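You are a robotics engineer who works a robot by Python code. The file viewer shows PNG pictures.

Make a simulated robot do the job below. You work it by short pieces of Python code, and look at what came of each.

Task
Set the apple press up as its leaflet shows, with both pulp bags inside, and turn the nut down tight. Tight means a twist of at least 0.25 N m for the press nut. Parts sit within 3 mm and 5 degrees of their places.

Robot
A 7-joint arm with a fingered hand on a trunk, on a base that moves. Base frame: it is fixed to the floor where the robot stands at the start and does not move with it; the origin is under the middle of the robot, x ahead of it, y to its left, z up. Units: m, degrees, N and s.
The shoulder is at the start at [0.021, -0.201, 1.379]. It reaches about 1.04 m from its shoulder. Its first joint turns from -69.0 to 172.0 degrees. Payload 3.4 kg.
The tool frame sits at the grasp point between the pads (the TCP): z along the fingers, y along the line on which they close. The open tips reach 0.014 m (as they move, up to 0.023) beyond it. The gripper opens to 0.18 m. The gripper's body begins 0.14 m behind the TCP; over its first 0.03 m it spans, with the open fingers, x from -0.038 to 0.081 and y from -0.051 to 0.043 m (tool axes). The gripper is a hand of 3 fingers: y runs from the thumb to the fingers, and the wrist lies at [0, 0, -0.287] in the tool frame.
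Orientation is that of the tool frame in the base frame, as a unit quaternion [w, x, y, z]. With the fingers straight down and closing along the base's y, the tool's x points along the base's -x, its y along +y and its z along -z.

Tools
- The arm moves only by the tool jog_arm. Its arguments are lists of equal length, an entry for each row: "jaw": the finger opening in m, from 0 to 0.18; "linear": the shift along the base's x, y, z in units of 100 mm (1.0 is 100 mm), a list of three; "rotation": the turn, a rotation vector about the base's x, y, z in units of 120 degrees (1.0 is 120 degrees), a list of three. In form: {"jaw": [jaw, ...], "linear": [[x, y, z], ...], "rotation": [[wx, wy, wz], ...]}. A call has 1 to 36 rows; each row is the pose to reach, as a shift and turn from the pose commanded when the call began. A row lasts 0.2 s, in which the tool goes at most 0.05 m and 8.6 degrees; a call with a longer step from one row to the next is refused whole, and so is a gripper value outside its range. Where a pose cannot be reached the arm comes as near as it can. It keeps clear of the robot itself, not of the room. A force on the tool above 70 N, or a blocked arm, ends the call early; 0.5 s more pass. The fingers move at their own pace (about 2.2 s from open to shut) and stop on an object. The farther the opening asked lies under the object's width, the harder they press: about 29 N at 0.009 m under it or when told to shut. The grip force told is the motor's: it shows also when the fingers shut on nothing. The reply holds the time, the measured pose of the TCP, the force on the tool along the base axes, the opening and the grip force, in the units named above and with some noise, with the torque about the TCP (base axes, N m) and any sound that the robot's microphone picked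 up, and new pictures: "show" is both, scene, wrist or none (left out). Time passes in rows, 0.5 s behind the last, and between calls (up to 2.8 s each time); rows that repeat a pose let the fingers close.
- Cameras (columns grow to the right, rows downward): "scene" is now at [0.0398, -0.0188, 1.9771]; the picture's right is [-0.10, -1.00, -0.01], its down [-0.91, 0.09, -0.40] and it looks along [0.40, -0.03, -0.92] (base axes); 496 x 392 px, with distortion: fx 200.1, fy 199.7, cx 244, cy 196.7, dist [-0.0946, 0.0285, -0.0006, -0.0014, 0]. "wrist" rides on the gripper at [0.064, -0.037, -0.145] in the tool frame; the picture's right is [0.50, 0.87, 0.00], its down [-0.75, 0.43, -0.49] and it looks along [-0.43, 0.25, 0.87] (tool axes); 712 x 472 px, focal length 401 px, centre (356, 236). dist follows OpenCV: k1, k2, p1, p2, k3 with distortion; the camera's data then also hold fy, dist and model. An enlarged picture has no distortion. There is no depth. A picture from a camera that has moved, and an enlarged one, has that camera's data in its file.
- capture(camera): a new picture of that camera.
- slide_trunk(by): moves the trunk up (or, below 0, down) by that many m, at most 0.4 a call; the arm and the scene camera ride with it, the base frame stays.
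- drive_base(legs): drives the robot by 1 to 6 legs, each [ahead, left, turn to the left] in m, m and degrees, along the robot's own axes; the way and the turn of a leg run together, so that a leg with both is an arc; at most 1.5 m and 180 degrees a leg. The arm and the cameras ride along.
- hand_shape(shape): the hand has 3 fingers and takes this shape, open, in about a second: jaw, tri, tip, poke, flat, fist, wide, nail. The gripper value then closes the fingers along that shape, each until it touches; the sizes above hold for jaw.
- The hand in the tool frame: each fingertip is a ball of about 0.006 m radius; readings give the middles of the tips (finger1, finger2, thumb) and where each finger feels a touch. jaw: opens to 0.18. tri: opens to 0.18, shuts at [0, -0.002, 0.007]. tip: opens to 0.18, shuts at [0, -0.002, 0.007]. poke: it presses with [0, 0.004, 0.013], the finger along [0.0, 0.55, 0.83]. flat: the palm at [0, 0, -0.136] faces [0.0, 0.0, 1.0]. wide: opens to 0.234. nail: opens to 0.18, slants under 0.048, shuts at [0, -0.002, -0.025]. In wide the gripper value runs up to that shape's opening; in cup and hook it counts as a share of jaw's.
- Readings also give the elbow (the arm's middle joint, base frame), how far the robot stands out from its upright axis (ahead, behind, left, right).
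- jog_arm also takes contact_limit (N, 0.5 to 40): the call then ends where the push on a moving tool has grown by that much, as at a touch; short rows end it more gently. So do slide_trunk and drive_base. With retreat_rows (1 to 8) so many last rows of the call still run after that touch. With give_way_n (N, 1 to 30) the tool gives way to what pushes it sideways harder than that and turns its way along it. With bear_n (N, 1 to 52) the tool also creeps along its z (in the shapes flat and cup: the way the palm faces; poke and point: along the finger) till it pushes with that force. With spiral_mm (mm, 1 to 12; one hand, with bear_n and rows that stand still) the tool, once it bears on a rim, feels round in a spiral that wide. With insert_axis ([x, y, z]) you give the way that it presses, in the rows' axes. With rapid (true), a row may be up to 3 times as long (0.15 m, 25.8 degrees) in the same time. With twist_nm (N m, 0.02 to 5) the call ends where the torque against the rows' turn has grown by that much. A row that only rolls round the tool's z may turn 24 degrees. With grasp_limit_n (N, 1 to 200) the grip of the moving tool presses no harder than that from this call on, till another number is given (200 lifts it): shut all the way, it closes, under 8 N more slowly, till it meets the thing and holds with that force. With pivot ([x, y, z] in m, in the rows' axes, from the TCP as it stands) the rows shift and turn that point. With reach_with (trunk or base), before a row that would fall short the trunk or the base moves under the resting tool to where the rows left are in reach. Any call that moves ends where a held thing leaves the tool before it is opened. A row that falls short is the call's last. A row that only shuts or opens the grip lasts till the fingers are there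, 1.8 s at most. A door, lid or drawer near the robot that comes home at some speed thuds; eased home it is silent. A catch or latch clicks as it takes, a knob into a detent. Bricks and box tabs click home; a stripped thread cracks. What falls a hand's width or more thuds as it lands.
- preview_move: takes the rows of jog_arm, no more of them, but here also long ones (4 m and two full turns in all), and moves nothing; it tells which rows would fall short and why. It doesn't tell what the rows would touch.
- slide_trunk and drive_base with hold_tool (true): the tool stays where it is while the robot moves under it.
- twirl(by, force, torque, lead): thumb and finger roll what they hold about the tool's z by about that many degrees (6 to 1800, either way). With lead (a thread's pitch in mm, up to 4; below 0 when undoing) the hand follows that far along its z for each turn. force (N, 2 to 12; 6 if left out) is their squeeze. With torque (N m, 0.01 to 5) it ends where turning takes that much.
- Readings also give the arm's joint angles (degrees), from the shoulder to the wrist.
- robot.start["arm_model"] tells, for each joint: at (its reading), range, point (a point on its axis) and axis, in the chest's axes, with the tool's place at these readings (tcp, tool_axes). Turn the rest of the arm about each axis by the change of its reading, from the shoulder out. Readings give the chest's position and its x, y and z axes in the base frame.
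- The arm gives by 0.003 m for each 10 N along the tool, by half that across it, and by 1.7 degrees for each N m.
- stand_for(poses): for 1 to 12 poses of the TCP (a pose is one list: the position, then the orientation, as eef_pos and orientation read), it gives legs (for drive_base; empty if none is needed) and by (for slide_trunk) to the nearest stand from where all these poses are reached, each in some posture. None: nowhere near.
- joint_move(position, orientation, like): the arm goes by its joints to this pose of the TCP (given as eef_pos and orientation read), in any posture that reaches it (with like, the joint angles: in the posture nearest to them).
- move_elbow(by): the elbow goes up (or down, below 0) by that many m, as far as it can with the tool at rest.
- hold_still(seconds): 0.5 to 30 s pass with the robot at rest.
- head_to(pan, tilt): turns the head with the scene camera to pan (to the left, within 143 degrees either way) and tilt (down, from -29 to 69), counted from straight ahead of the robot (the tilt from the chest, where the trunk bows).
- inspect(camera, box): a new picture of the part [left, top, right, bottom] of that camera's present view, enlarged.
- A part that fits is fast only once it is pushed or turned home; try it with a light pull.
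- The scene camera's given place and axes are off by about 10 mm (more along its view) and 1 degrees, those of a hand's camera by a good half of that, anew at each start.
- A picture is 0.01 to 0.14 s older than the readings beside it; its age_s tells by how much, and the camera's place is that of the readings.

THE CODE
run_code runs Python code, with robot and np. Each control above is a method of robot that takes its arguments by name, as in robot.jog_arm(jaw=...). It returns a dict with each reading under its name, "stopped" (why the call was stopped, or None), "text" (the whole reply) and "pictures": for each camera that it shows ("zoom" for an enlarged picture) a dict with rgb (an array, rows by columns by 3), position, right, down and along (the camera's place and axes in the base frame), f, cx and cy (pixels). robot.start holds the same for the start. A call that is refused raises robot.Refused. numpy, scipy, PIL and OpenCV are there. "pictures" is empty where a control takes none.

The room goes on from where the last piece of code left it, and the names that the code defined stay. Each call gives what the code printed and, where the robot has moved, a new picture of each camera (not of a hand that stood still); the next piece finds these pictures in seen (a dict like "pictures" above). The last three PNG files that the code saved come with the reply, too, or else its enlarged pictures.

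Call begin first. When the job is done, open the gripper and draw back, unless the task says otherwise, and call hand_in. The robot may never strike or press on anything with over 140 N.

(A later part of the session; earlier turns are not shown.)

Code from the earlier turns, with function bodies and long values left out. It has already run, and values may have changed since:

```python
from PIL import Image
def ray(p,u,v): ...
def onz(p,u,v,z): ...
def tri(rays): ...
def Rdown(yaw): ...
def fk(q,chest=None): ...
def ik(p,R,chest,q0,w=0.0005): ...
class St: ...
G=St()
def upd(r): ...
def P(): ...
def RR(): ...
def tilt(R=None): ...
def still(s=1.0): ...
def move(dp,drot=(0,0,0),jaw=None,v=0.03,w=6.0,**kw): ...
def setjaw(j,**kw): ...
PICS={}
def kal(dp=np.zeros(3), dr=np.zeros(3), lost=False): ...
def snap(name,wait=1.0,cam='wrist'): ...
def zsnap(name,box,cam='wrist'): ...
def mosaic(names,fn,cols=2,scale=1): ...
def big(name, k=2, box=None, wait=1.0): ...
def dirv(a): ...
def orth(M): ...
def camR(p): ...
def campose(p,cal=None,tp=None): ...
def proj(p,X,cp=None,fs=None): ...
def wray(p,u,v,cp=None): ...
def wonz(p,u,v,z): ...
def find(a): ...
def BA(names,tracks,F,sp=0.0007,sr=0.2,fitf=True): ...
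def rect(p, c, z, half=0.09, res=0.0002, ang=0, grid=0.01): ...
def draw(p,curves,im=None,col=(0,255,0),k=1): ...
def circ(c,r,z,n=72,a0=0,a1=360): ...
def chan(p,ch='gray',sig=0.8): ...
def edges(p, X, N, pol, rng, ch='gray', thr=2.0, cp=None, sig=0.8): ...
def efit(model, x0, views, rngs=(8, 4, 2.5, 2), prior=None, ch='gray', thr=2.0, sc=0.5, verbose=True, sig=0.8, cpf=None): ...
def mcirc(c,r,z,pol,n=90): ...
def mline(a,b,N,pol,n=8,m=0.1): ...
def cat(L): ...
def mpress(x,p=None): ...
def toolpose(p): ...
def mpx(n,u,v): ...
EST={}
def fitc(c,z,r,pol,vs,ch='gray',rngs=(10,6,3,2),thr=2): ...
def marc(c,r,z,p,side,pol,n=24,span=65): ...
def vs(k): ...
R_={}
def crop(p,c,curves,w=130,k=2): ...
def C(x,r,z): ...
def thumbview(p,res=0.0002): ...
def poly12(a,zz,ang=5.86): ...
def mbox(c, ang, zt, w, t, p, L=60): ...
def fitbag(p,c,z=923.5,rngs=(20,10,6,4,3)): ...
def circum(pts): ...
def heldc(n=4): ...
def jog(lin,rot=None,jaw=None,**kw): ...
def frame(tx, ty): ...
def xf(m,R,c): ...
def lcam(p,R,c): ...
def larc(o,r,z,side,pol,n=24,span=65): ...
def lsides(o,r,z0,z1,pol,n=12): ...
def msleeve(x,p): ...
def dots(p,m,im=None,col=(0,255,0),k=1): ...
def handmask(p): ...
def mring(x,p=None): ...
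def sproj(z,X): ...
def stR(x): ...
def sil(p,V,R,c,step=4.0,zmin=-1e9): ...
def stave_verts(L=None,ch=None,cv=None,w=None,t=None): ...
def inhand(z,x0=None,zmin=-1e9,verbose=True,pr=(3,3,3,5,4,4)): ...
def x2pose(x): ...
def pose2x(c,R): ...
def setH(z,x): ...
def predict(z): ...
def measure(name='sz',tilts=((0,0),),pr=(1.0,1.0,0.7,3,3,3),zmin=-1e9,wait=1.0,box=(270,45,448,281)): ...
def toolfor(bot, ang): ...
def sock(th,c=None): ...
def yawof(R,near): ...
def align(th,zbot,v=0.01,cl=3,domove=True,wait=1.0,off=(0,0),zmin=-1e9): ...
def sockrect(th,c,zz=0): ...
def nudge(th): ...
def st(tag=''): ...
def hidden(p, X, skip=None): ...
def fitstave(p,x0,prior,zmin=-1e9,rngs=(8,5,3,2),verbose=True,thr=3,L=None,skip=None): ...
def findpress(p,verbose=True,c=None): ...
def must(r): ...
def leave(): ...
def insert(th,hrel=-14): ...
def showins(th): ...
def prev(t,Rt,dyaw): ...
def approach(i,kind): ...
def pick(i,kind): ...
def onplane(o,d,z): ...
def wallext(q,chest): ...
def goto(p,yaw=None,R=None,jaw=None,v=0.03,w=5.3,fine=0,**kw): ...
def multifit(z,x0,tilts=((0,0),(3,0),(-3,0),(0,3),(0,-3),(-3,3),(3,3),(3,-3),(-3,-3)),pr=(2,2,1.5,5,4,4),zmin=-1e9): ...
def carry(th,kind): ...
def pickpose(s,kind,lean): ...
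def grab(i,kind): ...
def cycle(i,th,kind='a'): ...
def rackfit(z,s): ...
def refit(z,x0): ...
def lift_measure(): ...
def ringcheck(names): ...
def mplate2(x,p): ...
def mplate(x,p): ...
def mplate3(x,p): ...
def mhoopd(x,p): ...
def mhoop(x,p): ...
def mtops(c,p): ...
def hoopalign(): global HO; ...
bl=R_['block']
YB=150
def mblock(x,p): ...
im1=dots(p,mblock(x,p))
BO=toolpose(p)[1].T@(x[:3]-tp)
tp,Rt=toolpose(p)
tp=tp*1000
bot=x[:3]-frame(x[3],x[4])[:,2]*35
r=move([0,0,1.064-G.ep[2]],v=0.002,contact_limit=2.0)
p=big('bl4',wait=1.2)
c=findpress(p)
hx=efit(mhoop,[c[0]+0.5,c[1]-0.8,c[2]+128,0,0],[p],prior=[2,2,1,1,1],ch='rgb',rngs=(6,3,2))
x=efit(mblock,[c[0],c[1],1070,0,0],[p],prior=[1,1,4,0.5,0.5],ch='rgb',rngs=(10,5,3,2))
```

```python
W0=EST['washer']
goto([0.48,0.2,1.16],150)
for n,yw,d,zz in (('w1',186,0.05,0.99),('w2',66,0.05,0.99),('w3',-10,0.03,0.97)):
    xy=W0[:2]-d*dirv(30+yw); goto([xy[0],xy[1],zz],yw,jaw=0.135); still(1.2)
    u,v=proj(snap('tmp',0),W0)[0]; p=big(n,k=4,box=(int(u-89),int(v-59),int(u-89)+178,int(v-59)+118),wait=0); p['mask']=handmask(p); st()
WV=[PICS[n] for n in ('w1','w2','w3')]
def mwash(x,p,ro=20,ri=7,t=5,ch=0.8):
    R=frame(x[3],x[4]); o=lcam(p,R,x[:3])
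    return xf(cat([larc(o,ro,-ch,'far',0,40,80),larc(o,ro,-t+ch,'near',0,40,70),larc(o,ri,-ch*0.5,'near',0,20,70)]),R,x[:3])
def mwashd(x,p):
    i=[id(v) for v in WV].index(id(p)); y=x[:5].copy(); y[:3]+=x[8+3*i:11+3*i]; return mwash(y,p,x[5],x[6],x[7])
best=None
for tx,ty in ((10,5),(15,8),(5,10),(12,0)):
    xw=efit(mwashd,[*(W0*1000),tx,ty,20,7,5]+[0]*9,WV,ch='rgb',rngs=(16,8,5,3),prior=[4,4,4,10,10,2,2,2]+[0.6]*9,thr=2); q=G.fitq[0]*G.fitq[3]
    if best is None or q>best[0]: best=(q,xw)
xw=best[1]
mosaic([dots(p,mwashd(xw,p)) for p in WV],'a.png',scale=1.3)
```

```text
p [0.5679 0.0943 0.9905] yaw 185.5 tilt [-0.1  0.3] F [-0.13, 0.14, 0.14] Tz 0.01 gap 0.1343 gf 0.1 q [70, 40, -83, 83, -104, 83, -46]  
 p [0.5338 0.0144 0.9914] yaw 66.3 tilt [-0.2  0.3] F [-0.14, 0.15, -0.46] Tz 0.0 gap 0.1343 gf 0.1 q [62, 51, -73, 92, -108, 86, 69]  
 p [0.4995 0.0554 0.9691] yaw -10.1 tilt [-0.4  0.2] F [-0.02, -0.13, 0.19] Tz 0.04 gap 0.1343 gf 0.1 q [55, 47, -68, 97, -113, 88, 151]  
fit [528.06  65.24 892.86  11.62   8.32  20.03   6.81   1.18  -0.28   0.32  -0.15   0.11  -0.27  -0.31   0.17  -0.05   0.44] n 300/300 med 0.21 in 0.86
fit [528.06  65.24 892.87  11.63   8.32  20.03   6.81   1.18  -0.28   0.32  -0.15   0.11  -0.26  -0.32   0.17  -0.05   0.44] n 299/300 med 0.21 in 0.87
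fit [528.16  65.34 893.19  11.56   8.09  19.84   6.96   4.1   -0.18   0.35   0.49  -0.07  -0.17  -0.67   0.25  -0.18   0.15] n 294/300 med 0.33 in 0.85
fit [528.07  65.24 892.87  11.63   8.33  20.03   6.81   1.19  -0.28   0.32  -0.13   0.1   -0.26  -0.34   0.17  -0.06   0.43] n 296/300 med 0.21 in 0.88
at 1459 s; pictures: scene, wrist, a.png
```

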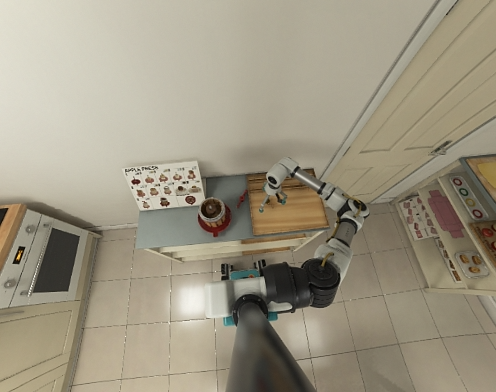

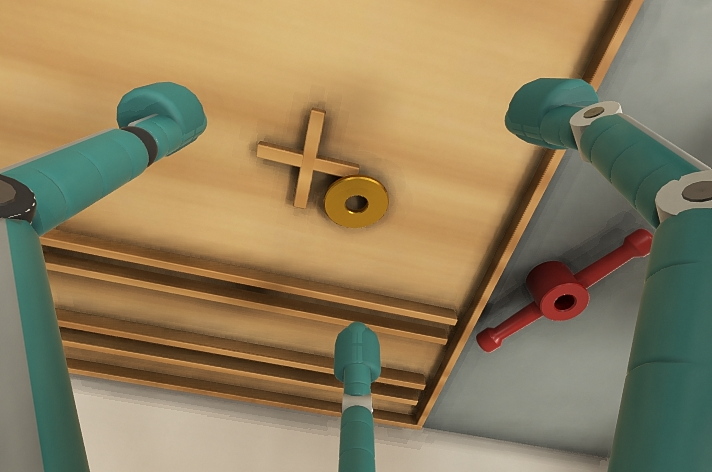

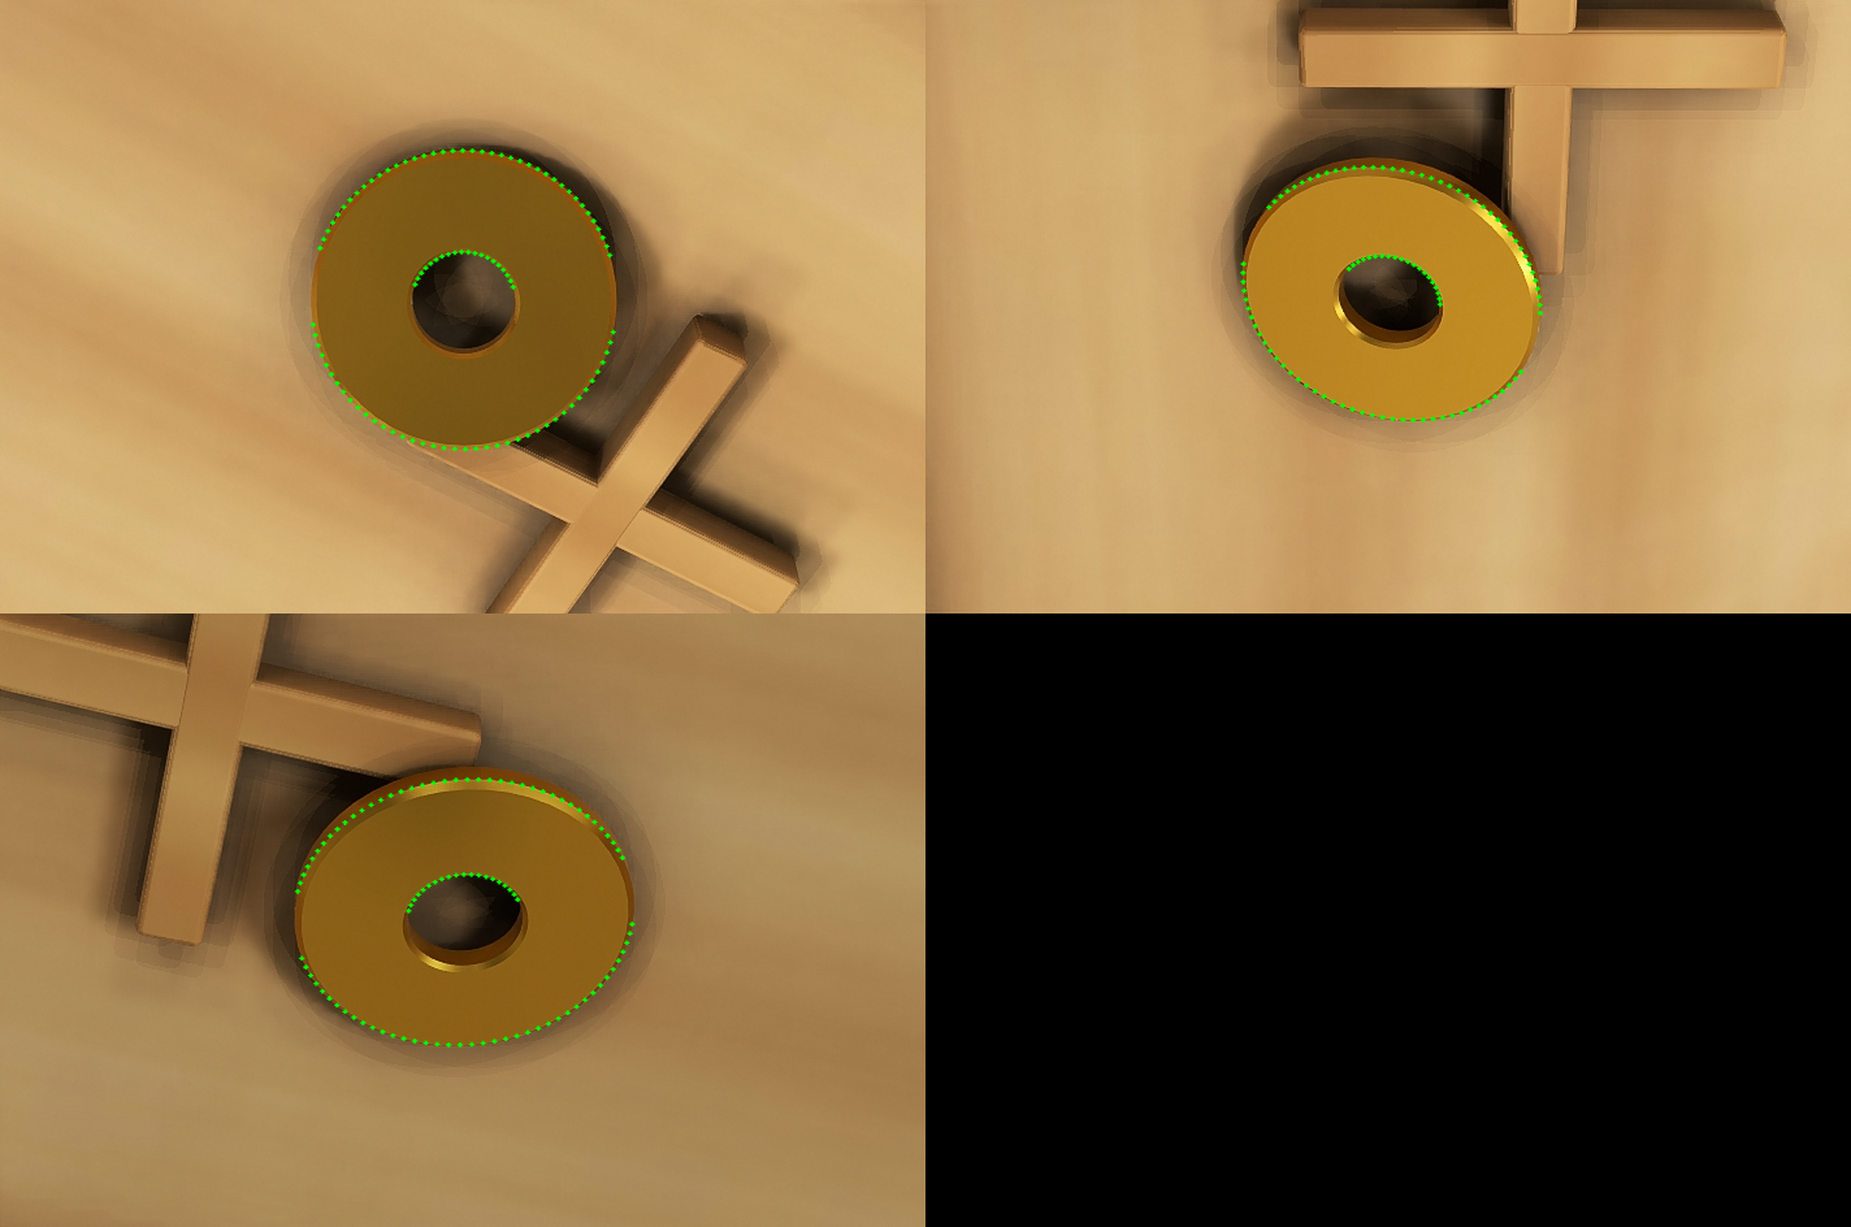

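```python
xw=np.array([528.15,65.3,893.2,11.6,8.2]); nw=frame(xw[3],xw[4])[:,2]; Rw=frame(xw[3],xw[4])@Rdown(185)
goto([0.53,0.067,0.98],185,jaw=0.05); print(G.r['elbow'])
goto((xw[:3]+nw*30)/1000,185,Rw,v=0.012,fine=1); p=big('w4',k=4,box=(267,100,445,336),wait=1.0); p['mask']=handmask(p)
x=efit(lambda x,p:mwash(x,p,19.95,6.9,4),xw,[p],ch='rgb',rngs=(16,8,5,3),prior=[3,3,0.5,0.5,0.5]); tp=toolpose(p)[0]*1000; im1=dots(p,mwash(x,p,19.95,6.9,4))
move((x[:3]+nw*14-tp)/1000,v=0.004,contact_limit=2); st()
r=move(-nw*0.009,v=0.0012,contact_limit=1.5); still(0.6); st(); print(G.r.get('touch'))
p=big('w5',k=4,box=(267,100,445,336),wait=0); p['mask']=handmask(p); tp,Rt=toolpose(p)
x=efit(lambda x,p:mwash(x,p,19.95,6.9,4),x,[p],ch='rgb',rngs=(16,8,5,3),prior=[3,3,2,1,1]); print('in tool',Rt.T@(x[:3]-tp*1000))
mosaic([im1,dots(p,mwash(x,p,19.95,6.9,4))],'a.png')
```

```text
[0.3354, -0.2272, 1.337]
fit [527.2   64.38 893.03   9.63   7.11] n 91/100 med 0.26 in 0.75
 p [0.5304 0.0661 0.9078] yaw 185.8 tilt [-11.5  -8. ] F [0.1, -0.5, 0.9] Tz -0.01 gap 0.0504 gf 0.0 q [66, 33, -88, 70, -104, 87, -51]  
  !! stopped in row 3: the force on the tool changed by as much as was asked; the commanded pose now lies on the row's line, as far along as the tool got | 
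 p [0.5313 0.0656 0.9101] yaw 185.8 tilt [-11.5  -8. ] F [-0.3, 0.35, 0.12] Tz 0.0 gap 0.05 gf 0.1 q [66, 33, -88, 70, -104, 87, -51]  
None
fit [526.95  65.08 893.73   9.34   6.9 ] n 86/100 med 0.29 in 0.78
in tool [ 0.5736 -0.6918 15.6566]
at 1478 s; pictures: scene, wrist, a.png
```

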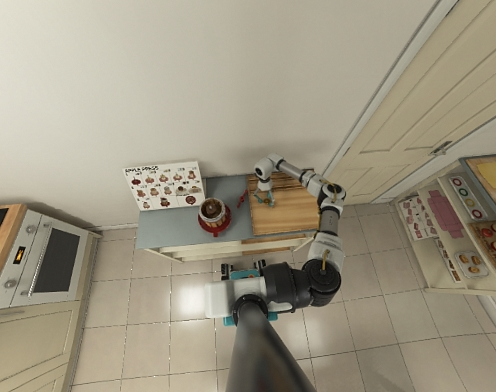

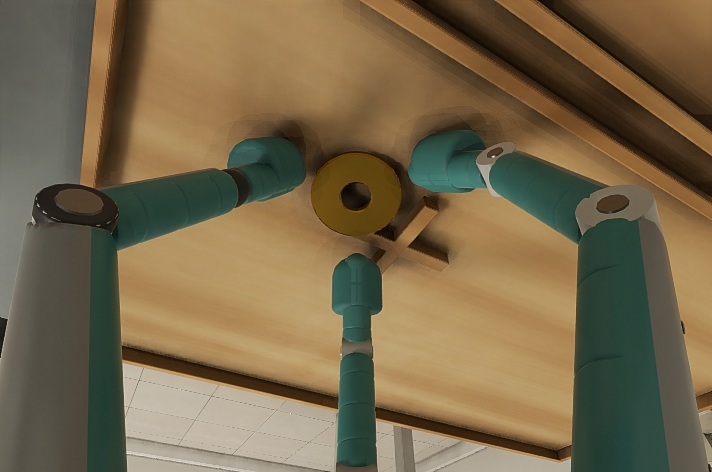

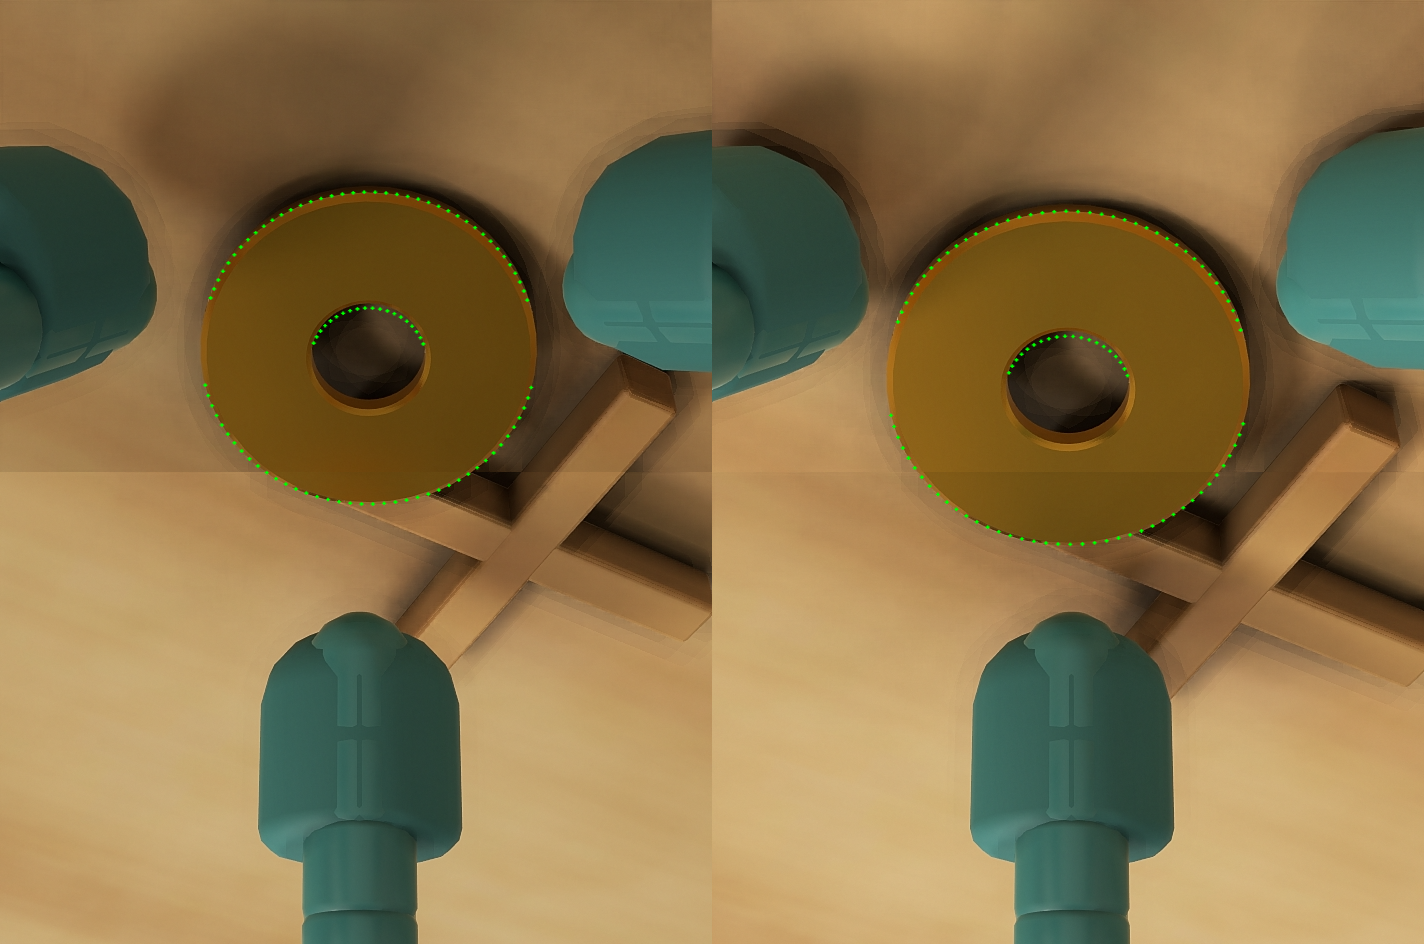

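```python
r=still(1.0); st('now')
print(G.r['text'])
p=big('w_now',k=2,box=[0,0,712,472],wait=0.5) if False else None
s=robot.capture(camera='wrist')
from PIL import Image
Image.fromarray(s['pictures']['wrist']['rgb']).resize((1424,944),Image.LANCZOS).save('a.png')
s=robot.capture(camera='scene')
Image.fromarray(s['pictures']['scene']['rgb']).resize((992,784),Image.LANCZOS).save('b.png')
```

```text
now p [0.5316 0.0658 0.9106] yaw 185.8 tilt [-11.5  -8. ] F [0.1, -0.07, -0.21] Tz -0.01 gap 0.05 gf 0.1 q [66, 33, -88, 70, -103, 87, -51]  
clock: 1479.4
eef_pos: [0.5316, 0.0658, 0.9106]
orientation: [0.066, 0.991, 0.044, -0.104]
contact_force: [0.2, 0.3, -0.2]
mean force: [0.1, -0.07, -0.21]
torque: [0.02, 0.01, -0.01]
finger_gap: 0.05
grasp_force: 0.1
shape: tip
fingertips: [[0.0276, 0.0164, 0.0064], [-0.0271, 0.0153, 0.0073], [0.0001, -0.0307, 0.0071]]
joint angles: [66.0, 32.9, -88.1, 69.9, -103.4, 86.8, -50.7]
elbow: [0.3653, -0.1492, 1.3013]
trunk travel left (down, up): [-0.545, -0.003]
robot x, y, heading: [-0.0003, 0.1958, 5.7]
stands out: [0.671, 0.273, 0.271, 0.461]
chest position: [0.0053, 0.191, 1.4383]
chest axes: [[0.9951, 0.0989, -0.0022], [-0.0989, 0.9951, 0.0039], [0.0025, -0.0036, 1.0]]
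head pan, tilt: [-5.5, 66.3]
at 1479 s; pictures: scene, wrist, a.png, b.png
```

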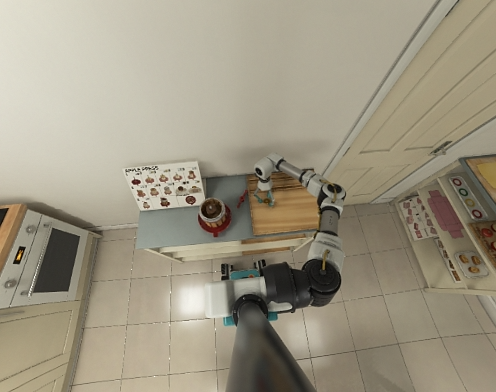

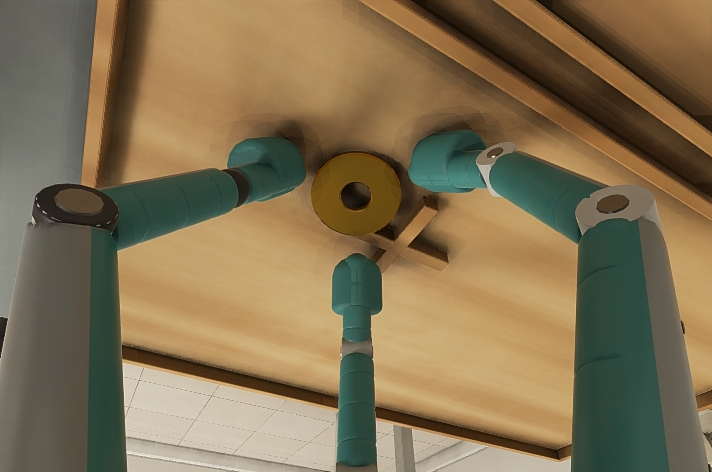

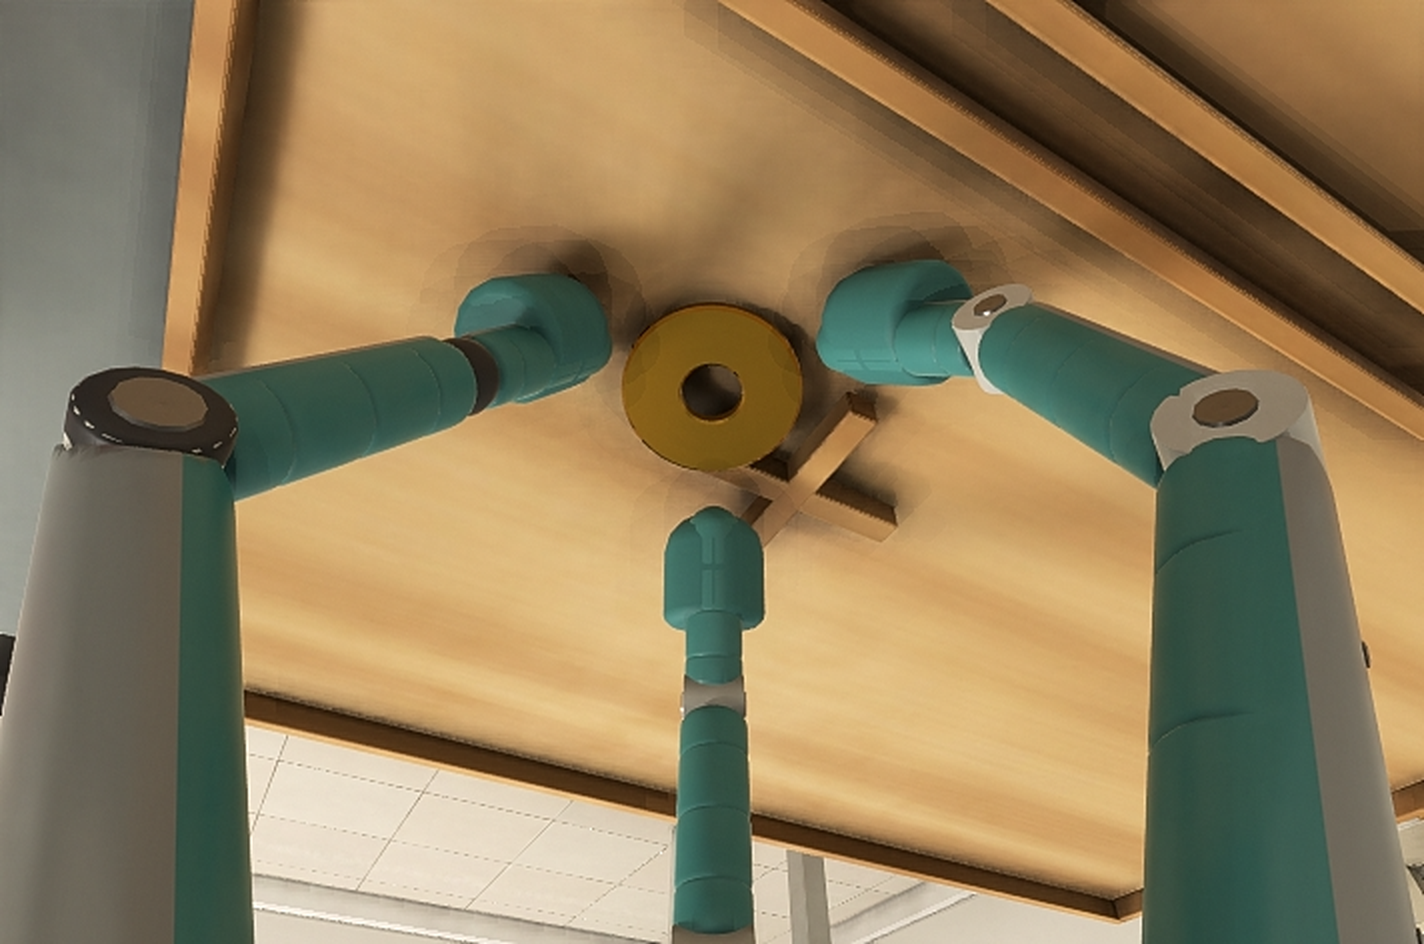

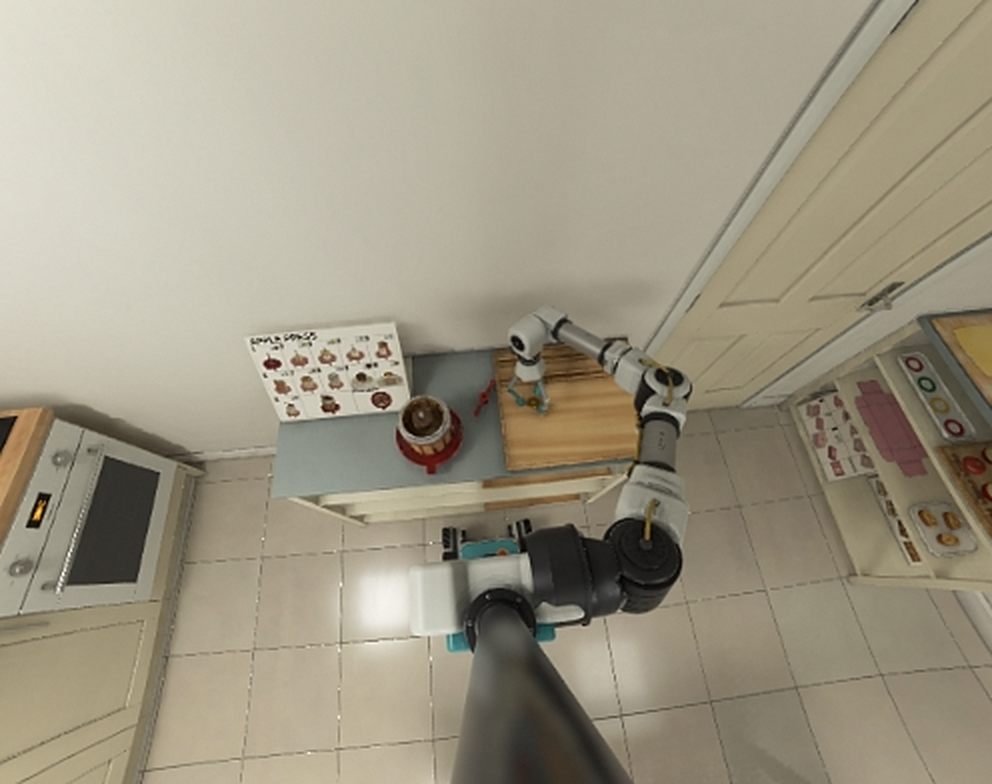

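```python
import inspect as _i
print(nw, xw, P(), G.last)
r=move(-np.array(nw)*0.010, v=0.002, contact_limit=3)
print(r['stopped']); still(1.0); st('down'); print(G.r['text'])
p=big('w_d1',k=2,wait=0.5)
Image.fromarray(p['rgb']).save('a.png')
```

```text
[0.2004 0.1417 0.9694] [528.15  65.3  893.2   11.6    8.2 ] [0.5316 0.0658 0.9106] {'stopped': "stopped in row 3: the force on the tool changed by as much as was asked; the commanded pose now lies on the row's line, as far along as the tool got", 'text': "clock: 1477.8\neef_pos: [0.5294, 0.0663, 0.9095]\norientation: [0.066, 0.991, 0.044, -0.104]\ncontact_force: [0.1, 0.2, 0.1]\ntorque: [0.02, -0.02, -0.03]\nfinger_gap: 0.05\ngrasp_force: 0.1\nshape: tip\nfingertips: [[0.0276, 0.0164, 0.0064], [-0.0271, 0.0153, 0.0073], [0.0001, -0.0307, 0.0071]]\njoint angles: [65.9, 32.8, -88.1, 69.8, -103.5, 86.7, -50.6]\nelbow: [0.3656, -0.1519, 1.3008]\njoints allow a turn about the tool's z of: [230.0, -120.0]\ntrunk travel left (down, up): [-0.545, -0.003]\nrobot x, y, heading: [-0.0003, 0.1958, 5.7]\nstands out: [0.671, 0.273, 0.271, 0.461]\nchest position: [0.0053, 0.1911, 1.4383]\nchest axes: [[0.9951, 0.0989, -0.0022], [-0.0989, 0.9951, 0.0038], [0.0026, -0.0036, 1.0]]\nhead pan, tilt: [-5.5, 66.3]\nstopped in row 3: the force on the tool changed by as much as was asked; the commanded pose now lies on the row's line, as far along as the tool got", 'clock': 1477.8, 'eef_pos': [0.5294, 0.0663, 0.9095], 'orientation': [0.066, 0.991, 0.044, -0.104], 'contact_force': [0.1, 0.2, 0.1], 'torque': [0.02, -0.02, -0.03], 'finger_gap': 0.05, 'grasp_force': 0.1, 'shape': 'tip', 'fingertips': [[0.0276, 0.0164, 0.0064], [-0.0271, 0.0153, 0.0073], [0.0001, -0.0307, 0.0071]], 'joint angles': [65.9, 32.8, -88.1, 69.8, -103.5, 86.7, -50.6], 'elbow':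 [0.3656, -0.1519, 1.3008], "joints allow a turn about the tool's z of": [230.0, -120.0], 'trunk travel left (down, up)': [-0.545, -0.003], 'robot x, y, heading': [-0.0003, 0.1958, 5.7], 'stands out': [0.671, 0.273, 0.271, 0.461], 'chest position': [0.0053, 0.1911, 1.4383], 'chest axes': [[0.9951, 0.0989, -0.0022], [-0.0989, 0.9951, 0.0038], [0.0026, -0.0036, 1.0]], 'head pan, tilt': [-5.5, 66.3], 'stopped in row 3': "the force on the tool changed by as much as was asked; the commanded pose now lies on the row's line, as far along as the tool got", 'pictures': {}}
  !! stopped in row 6: the force on the tool changed by as much as was asked; the commanded pose now lies on the row's line, as far along as the tool got | 
stopped in row 6: the force on the tool changed by as much as was asked; the commanded pose now lies on the row's line, as far along as the tool got
down p [0.5297 0.0662 0.9085] yaw 185.8 tilt [-11.5  -8. ] F [-0.07, 0.32, -0.17] Tz 0.0 gap 0.0501 gf 0.0 q [66, 33, -88, 70, -104, 87, -51]  
clock: 1482.1
eef_pos: [0.5297, 0.0662, 0.9085]
orientation: [0.066, 0.991, 0.044, -0.104]
contact_force: [-0.4, 0.4, 0.2]
mean force: [-0.07, 0.32, -0.17]
torque: [-0.02, -0.02, 0.0]
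finger_gap: 0.0501
grasp_force: 0.0
shape: tip
fingertips: [[0.0264, 0.0168, 0.0065], [-0.0271, 0.0153, 0.0073], [0.0001, -0.0307, 0.0071]]
joint angles: [65.9, 32.8, -88.1, 69.8, -103.5, 86.7, -50.6]
elbow: [0.3657, -0.1547, 1.3015]
trunk travel left (down, up): [-0.545, -0.003]
robot x, y, heading: [-0.0003, 0.1958, 5.7]
stands out: [0.671, 0.273, 0.271, 0.461]
chest position: [0.0053, 0.1911, 1.4383]
chest axes: [[0.9951, 0.0989, -0.0022], [-0.0989, 0.9951, 0.0038], [0.0025, -0.0036, 1.0]]
head pan, tilt: [-5.5, 66.3]
at 1483 s; pictures: scene, wrist, a.png
```

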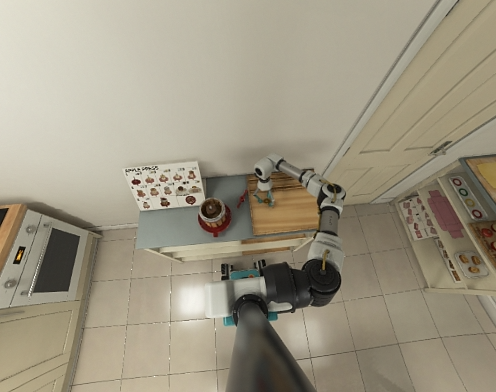

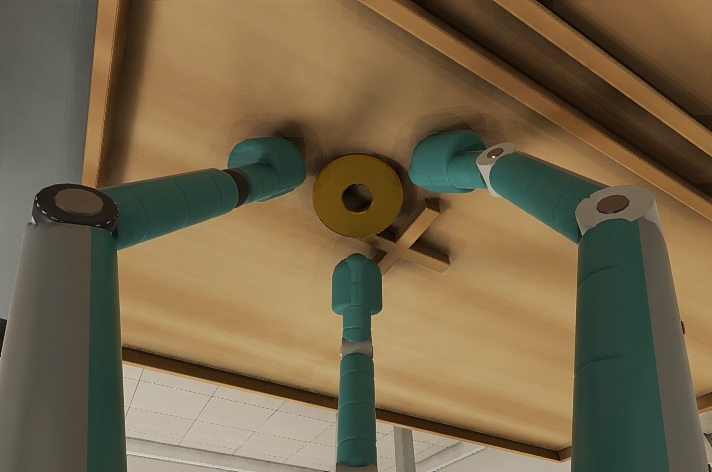

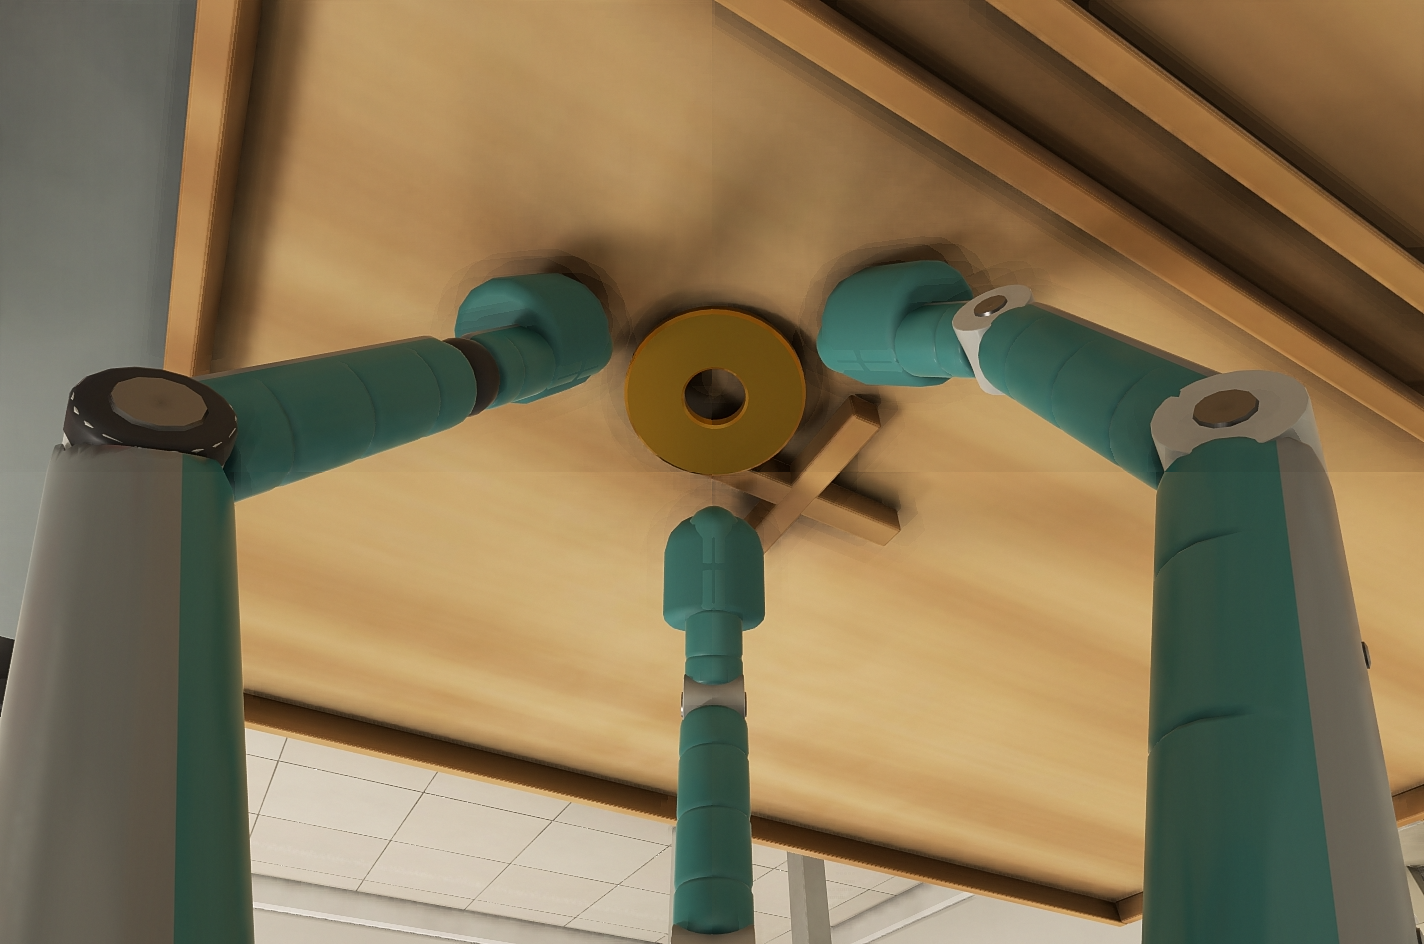

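```python
for i in range(5):
    r=jog([list(-np.array(nw)*0.001)]*3)
    still(1.0); st(i)
    print({k:v for k,v in G.r.items() if 'touch' in k or k in('torque','fingertips')})
    if np.linalg.norm(G.r['mean force'])>3: break
```

```text
0 p [0.5306 0.0654 0.9076] yaw 185.8 tilt [-11.4  -8. ] F [0.33, -0.08, 1.99] Tz 0.02 gap 0.0501 gf 0.0 q [66, 33, -88, 70, -104, 86, -51] touch [1, 0, 0]
{'torque': [-0.02, -0.05, 0.02], 'fingertips': [[0.0264, 0.0168, 0.0065], [-0.0271, 0.0153, 0.0073], [0.0001, -0.0307, 0.0071]], 'touch': [[0.0294, 0.0134, 0.0149], None, None]}
1 p [0.5305 0.0656 0.9072] yaw 185.8 tilt [-11.3  -8. ] F [0.82, -0.59, 5.2] Tz 0.02 gap 0.0503 gf 0.0 q [66, 33, -88, 70, -104, 86, -51] touch [1, 0, 1]
{'torque': [0.03, -0.1, 0.02], 'fingertips': [[0.0264, 0.0168, 0.0065], [-0.0271, 0.0153, 0.0073], [0.0001, -0.0307, 0.0071]], 'touch': [[0.0288, 0.0122, 0.0146], None, [0.0038, -0.0324, 0.015]]}
at 1487 s; pictures: scene, wrist
```

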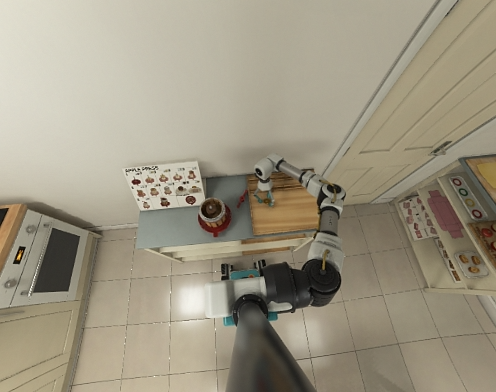

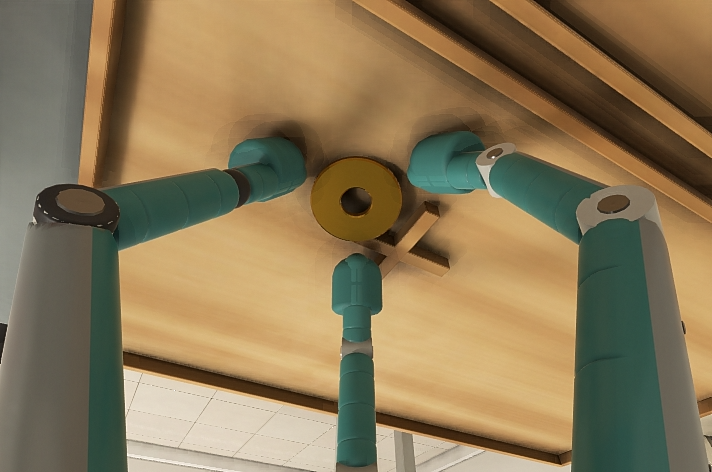

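```python
r=jog([list(np.array(nw)*0.001)]*3); still(0.7); st('eased')
r=setjaw(0.043, grasp_limit_n=4); still(0.7); st('43'); print(G.r.get('touch'), G.r['fingertips'])
p=big('w_d2',k=2,wait=0.3)
Image.fromarray(p['rgb']).save('a.png')
r=setjaw(0.028, grasp_limit_n=4); still(1.0); st('shut'); print(G.r.get('touch'), G.r['fingertips'])
p=big('w_d3',k=2,wait=0.3)
Image.fromarray(p['rgb']).save('b.png')
```

```text
eased p [0.5299 0.066  0.9073] yaw 185.7 tilt [-11.2  -7.9] F [0.67, -0.13, 3.76] Tz -0.03 gap 0.0506 gf 0.1 q [66, 33, -88, 70, -104, 86, -51] touch [1, 0, 1]
  !! stopped in row 1: the held thing left the tool; the commanded pose is now the measured one | 
43 p [0.5289 0.066  0.9072] yaw 185.8 tilt [-11.4  -7.9] F [-0.58, -0.33, 2.53] Tz -0.02 gap 0.042 gf 0.0 q [66, 33, -88, 70, -104, 86, -51] touch [1, 0, 1]
[[0.0267, 0.0109, 0.0143], None, [0.0046, -0.0296, 0.0147]] [[0.0252, 0.0155, 0.007], [-0.0235, 0.0137, 0.0083], [-0.0002, -0.0276, 0.008]]
Traceback (most recent call last):
  File "code100", line 3, in <module>
    p=big('w_d2',k=2,wait=0.3)
  File "code14", line 8, in big
    if wait: still(wait)
             ~~~~~^^^^^^
  File "code10", line 19, in still
    def still(s=1.0): return upd(robot.hold_still(seconds=s))
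                                 ~~~~~~~~~~~~~~~~^^^^^^^^^^^
Refused: 0.3 is not a number from 0.5 to 30
at 1490 s; pictures: scene, wrist
```

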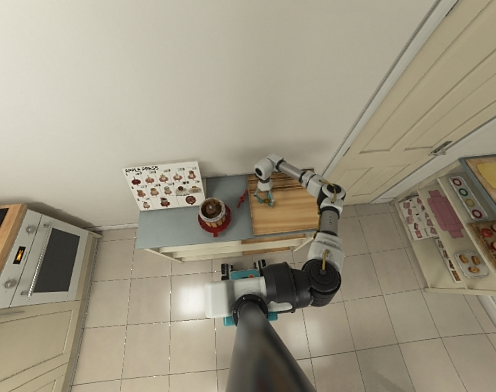

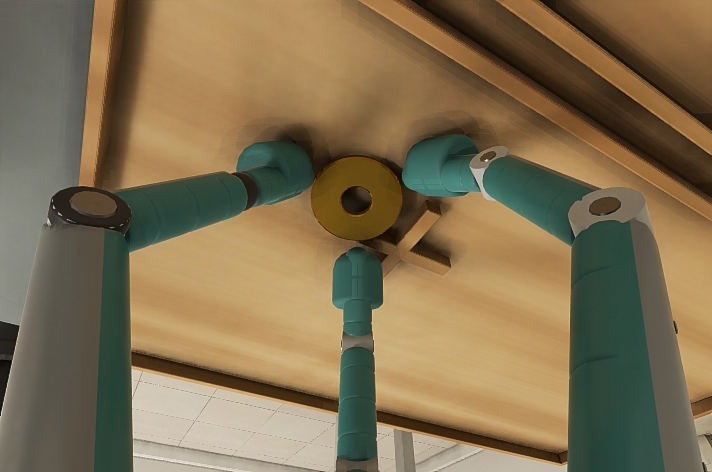

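```python
r=setjaw(0.028, grasp_limit_n=4); still(1.0); st('shut'); print(G.r.get('touch'), G.r['fingertips'])
p=big('w_d3',k=2,wait=0.5)
Image.fromarray(p['rgb']).save('b.png')
```

```text
shut p [0.5315 0.0661 0.907 ] yaw 185.7 tilt [-11.4  -8.1] F [1.26, 0.17, 4.77] Tz 0.0 gap 0.031 gf 3.9 q [66, 33, -88, 70, -104, 87, -51] touch [1, 1, 1]
[[0.0164, 0.0108, 0.0122], [-0.0162, 0.0068, 0.0117], [-0.0012, -0.0188, 0.0127]] [[0.0183, 0.0102, 0.0058], [-0.0157, 0.0093, 0.0066], [0.0002, -0.0171, 0.006]]
at 1492 s; pictures: scene, wrist, b.png
```

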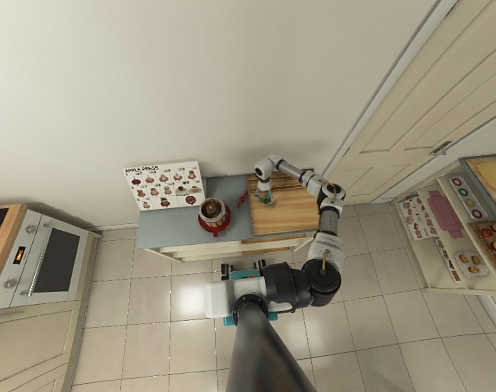

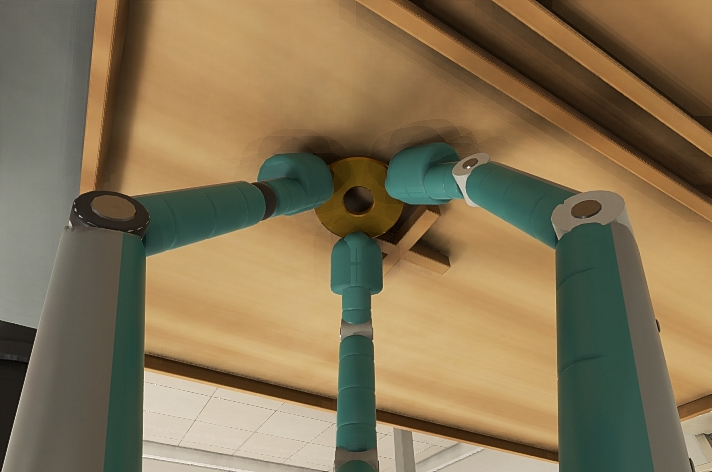

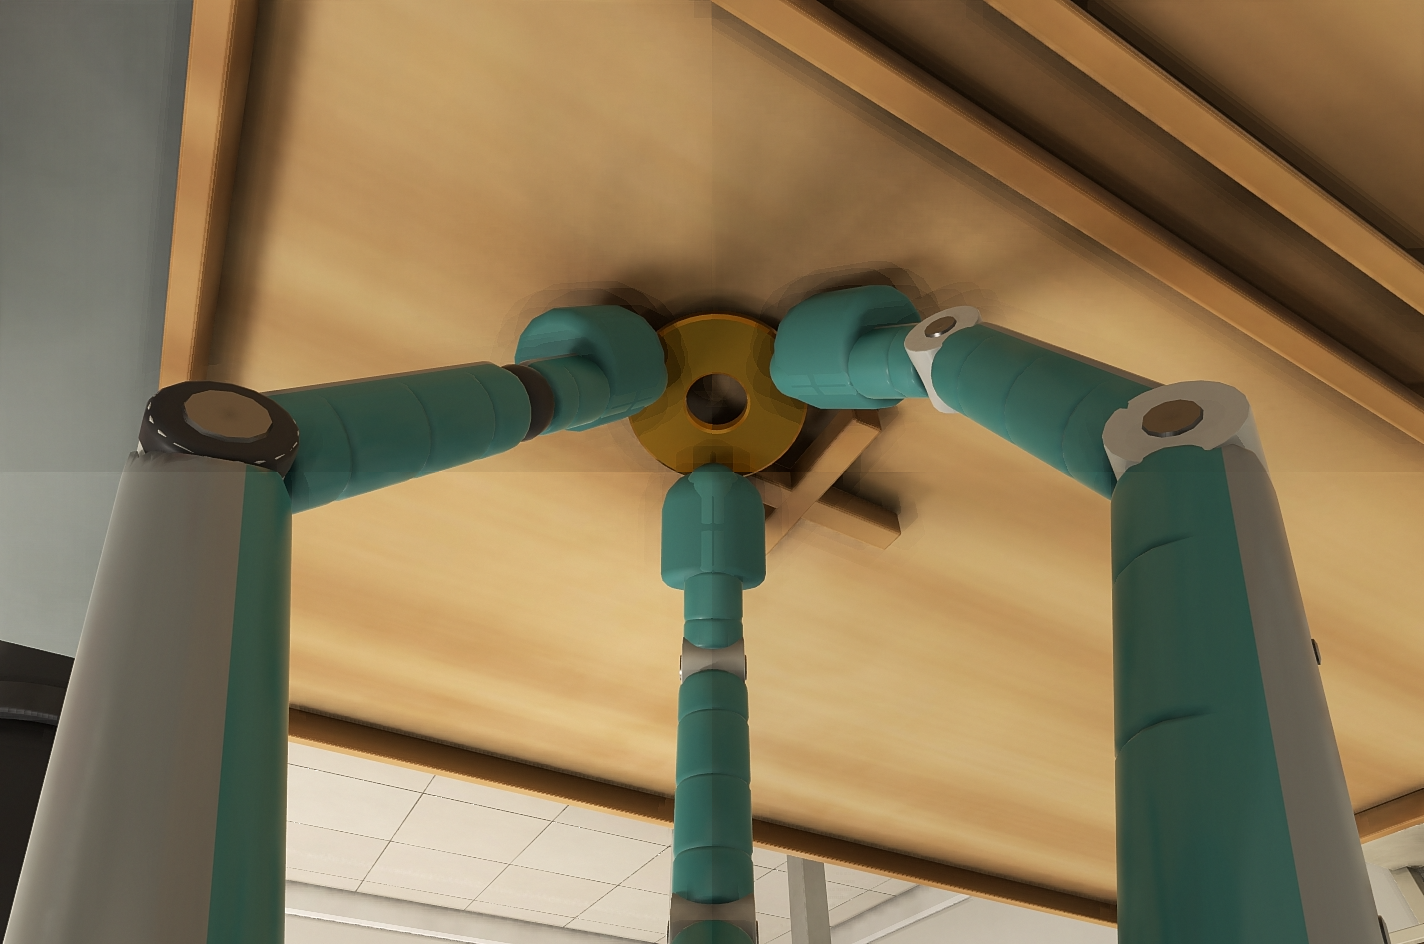

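```python
d=dirv(50); d=np.array([d[0],d[1],0.0])
rows=[list(d*0.0015*(i+1)) for i in range(8)]+[list(d*0.012)]*2
r=jog(rows); print(r['stopped']); still(1.0); st('drag'); print(G.r.get('touch'), G.r['fingertips'])
p=big('w_d4',k=2,wait=0.5)
Image.fromarray(p['rgb']).save('b.png')
```

```text
None
drag p [0.5384 0.0756 0.9069] yaw 185.7 tilt [-11.5  -8.1] F [0.06, 0.1, -0.17] Tz -0.03 gap 0.0305 gf 3.8 q [66, 31, -88, 67, -103, 87, -51] touch [1, 1, 1]
[[0.0158, 0.0122, 0.0126], [-0.0161, 0.0076, 0.0137], [-0.0026, -0.0197, 0.0127]] [[0.0183, 0.0102, 0.0058], [-0.0167, 0.009, 0.0062], [0.0002, -0.0171, 0.006]]
at 1496 s; pictures: scene, wrist, b.png
```

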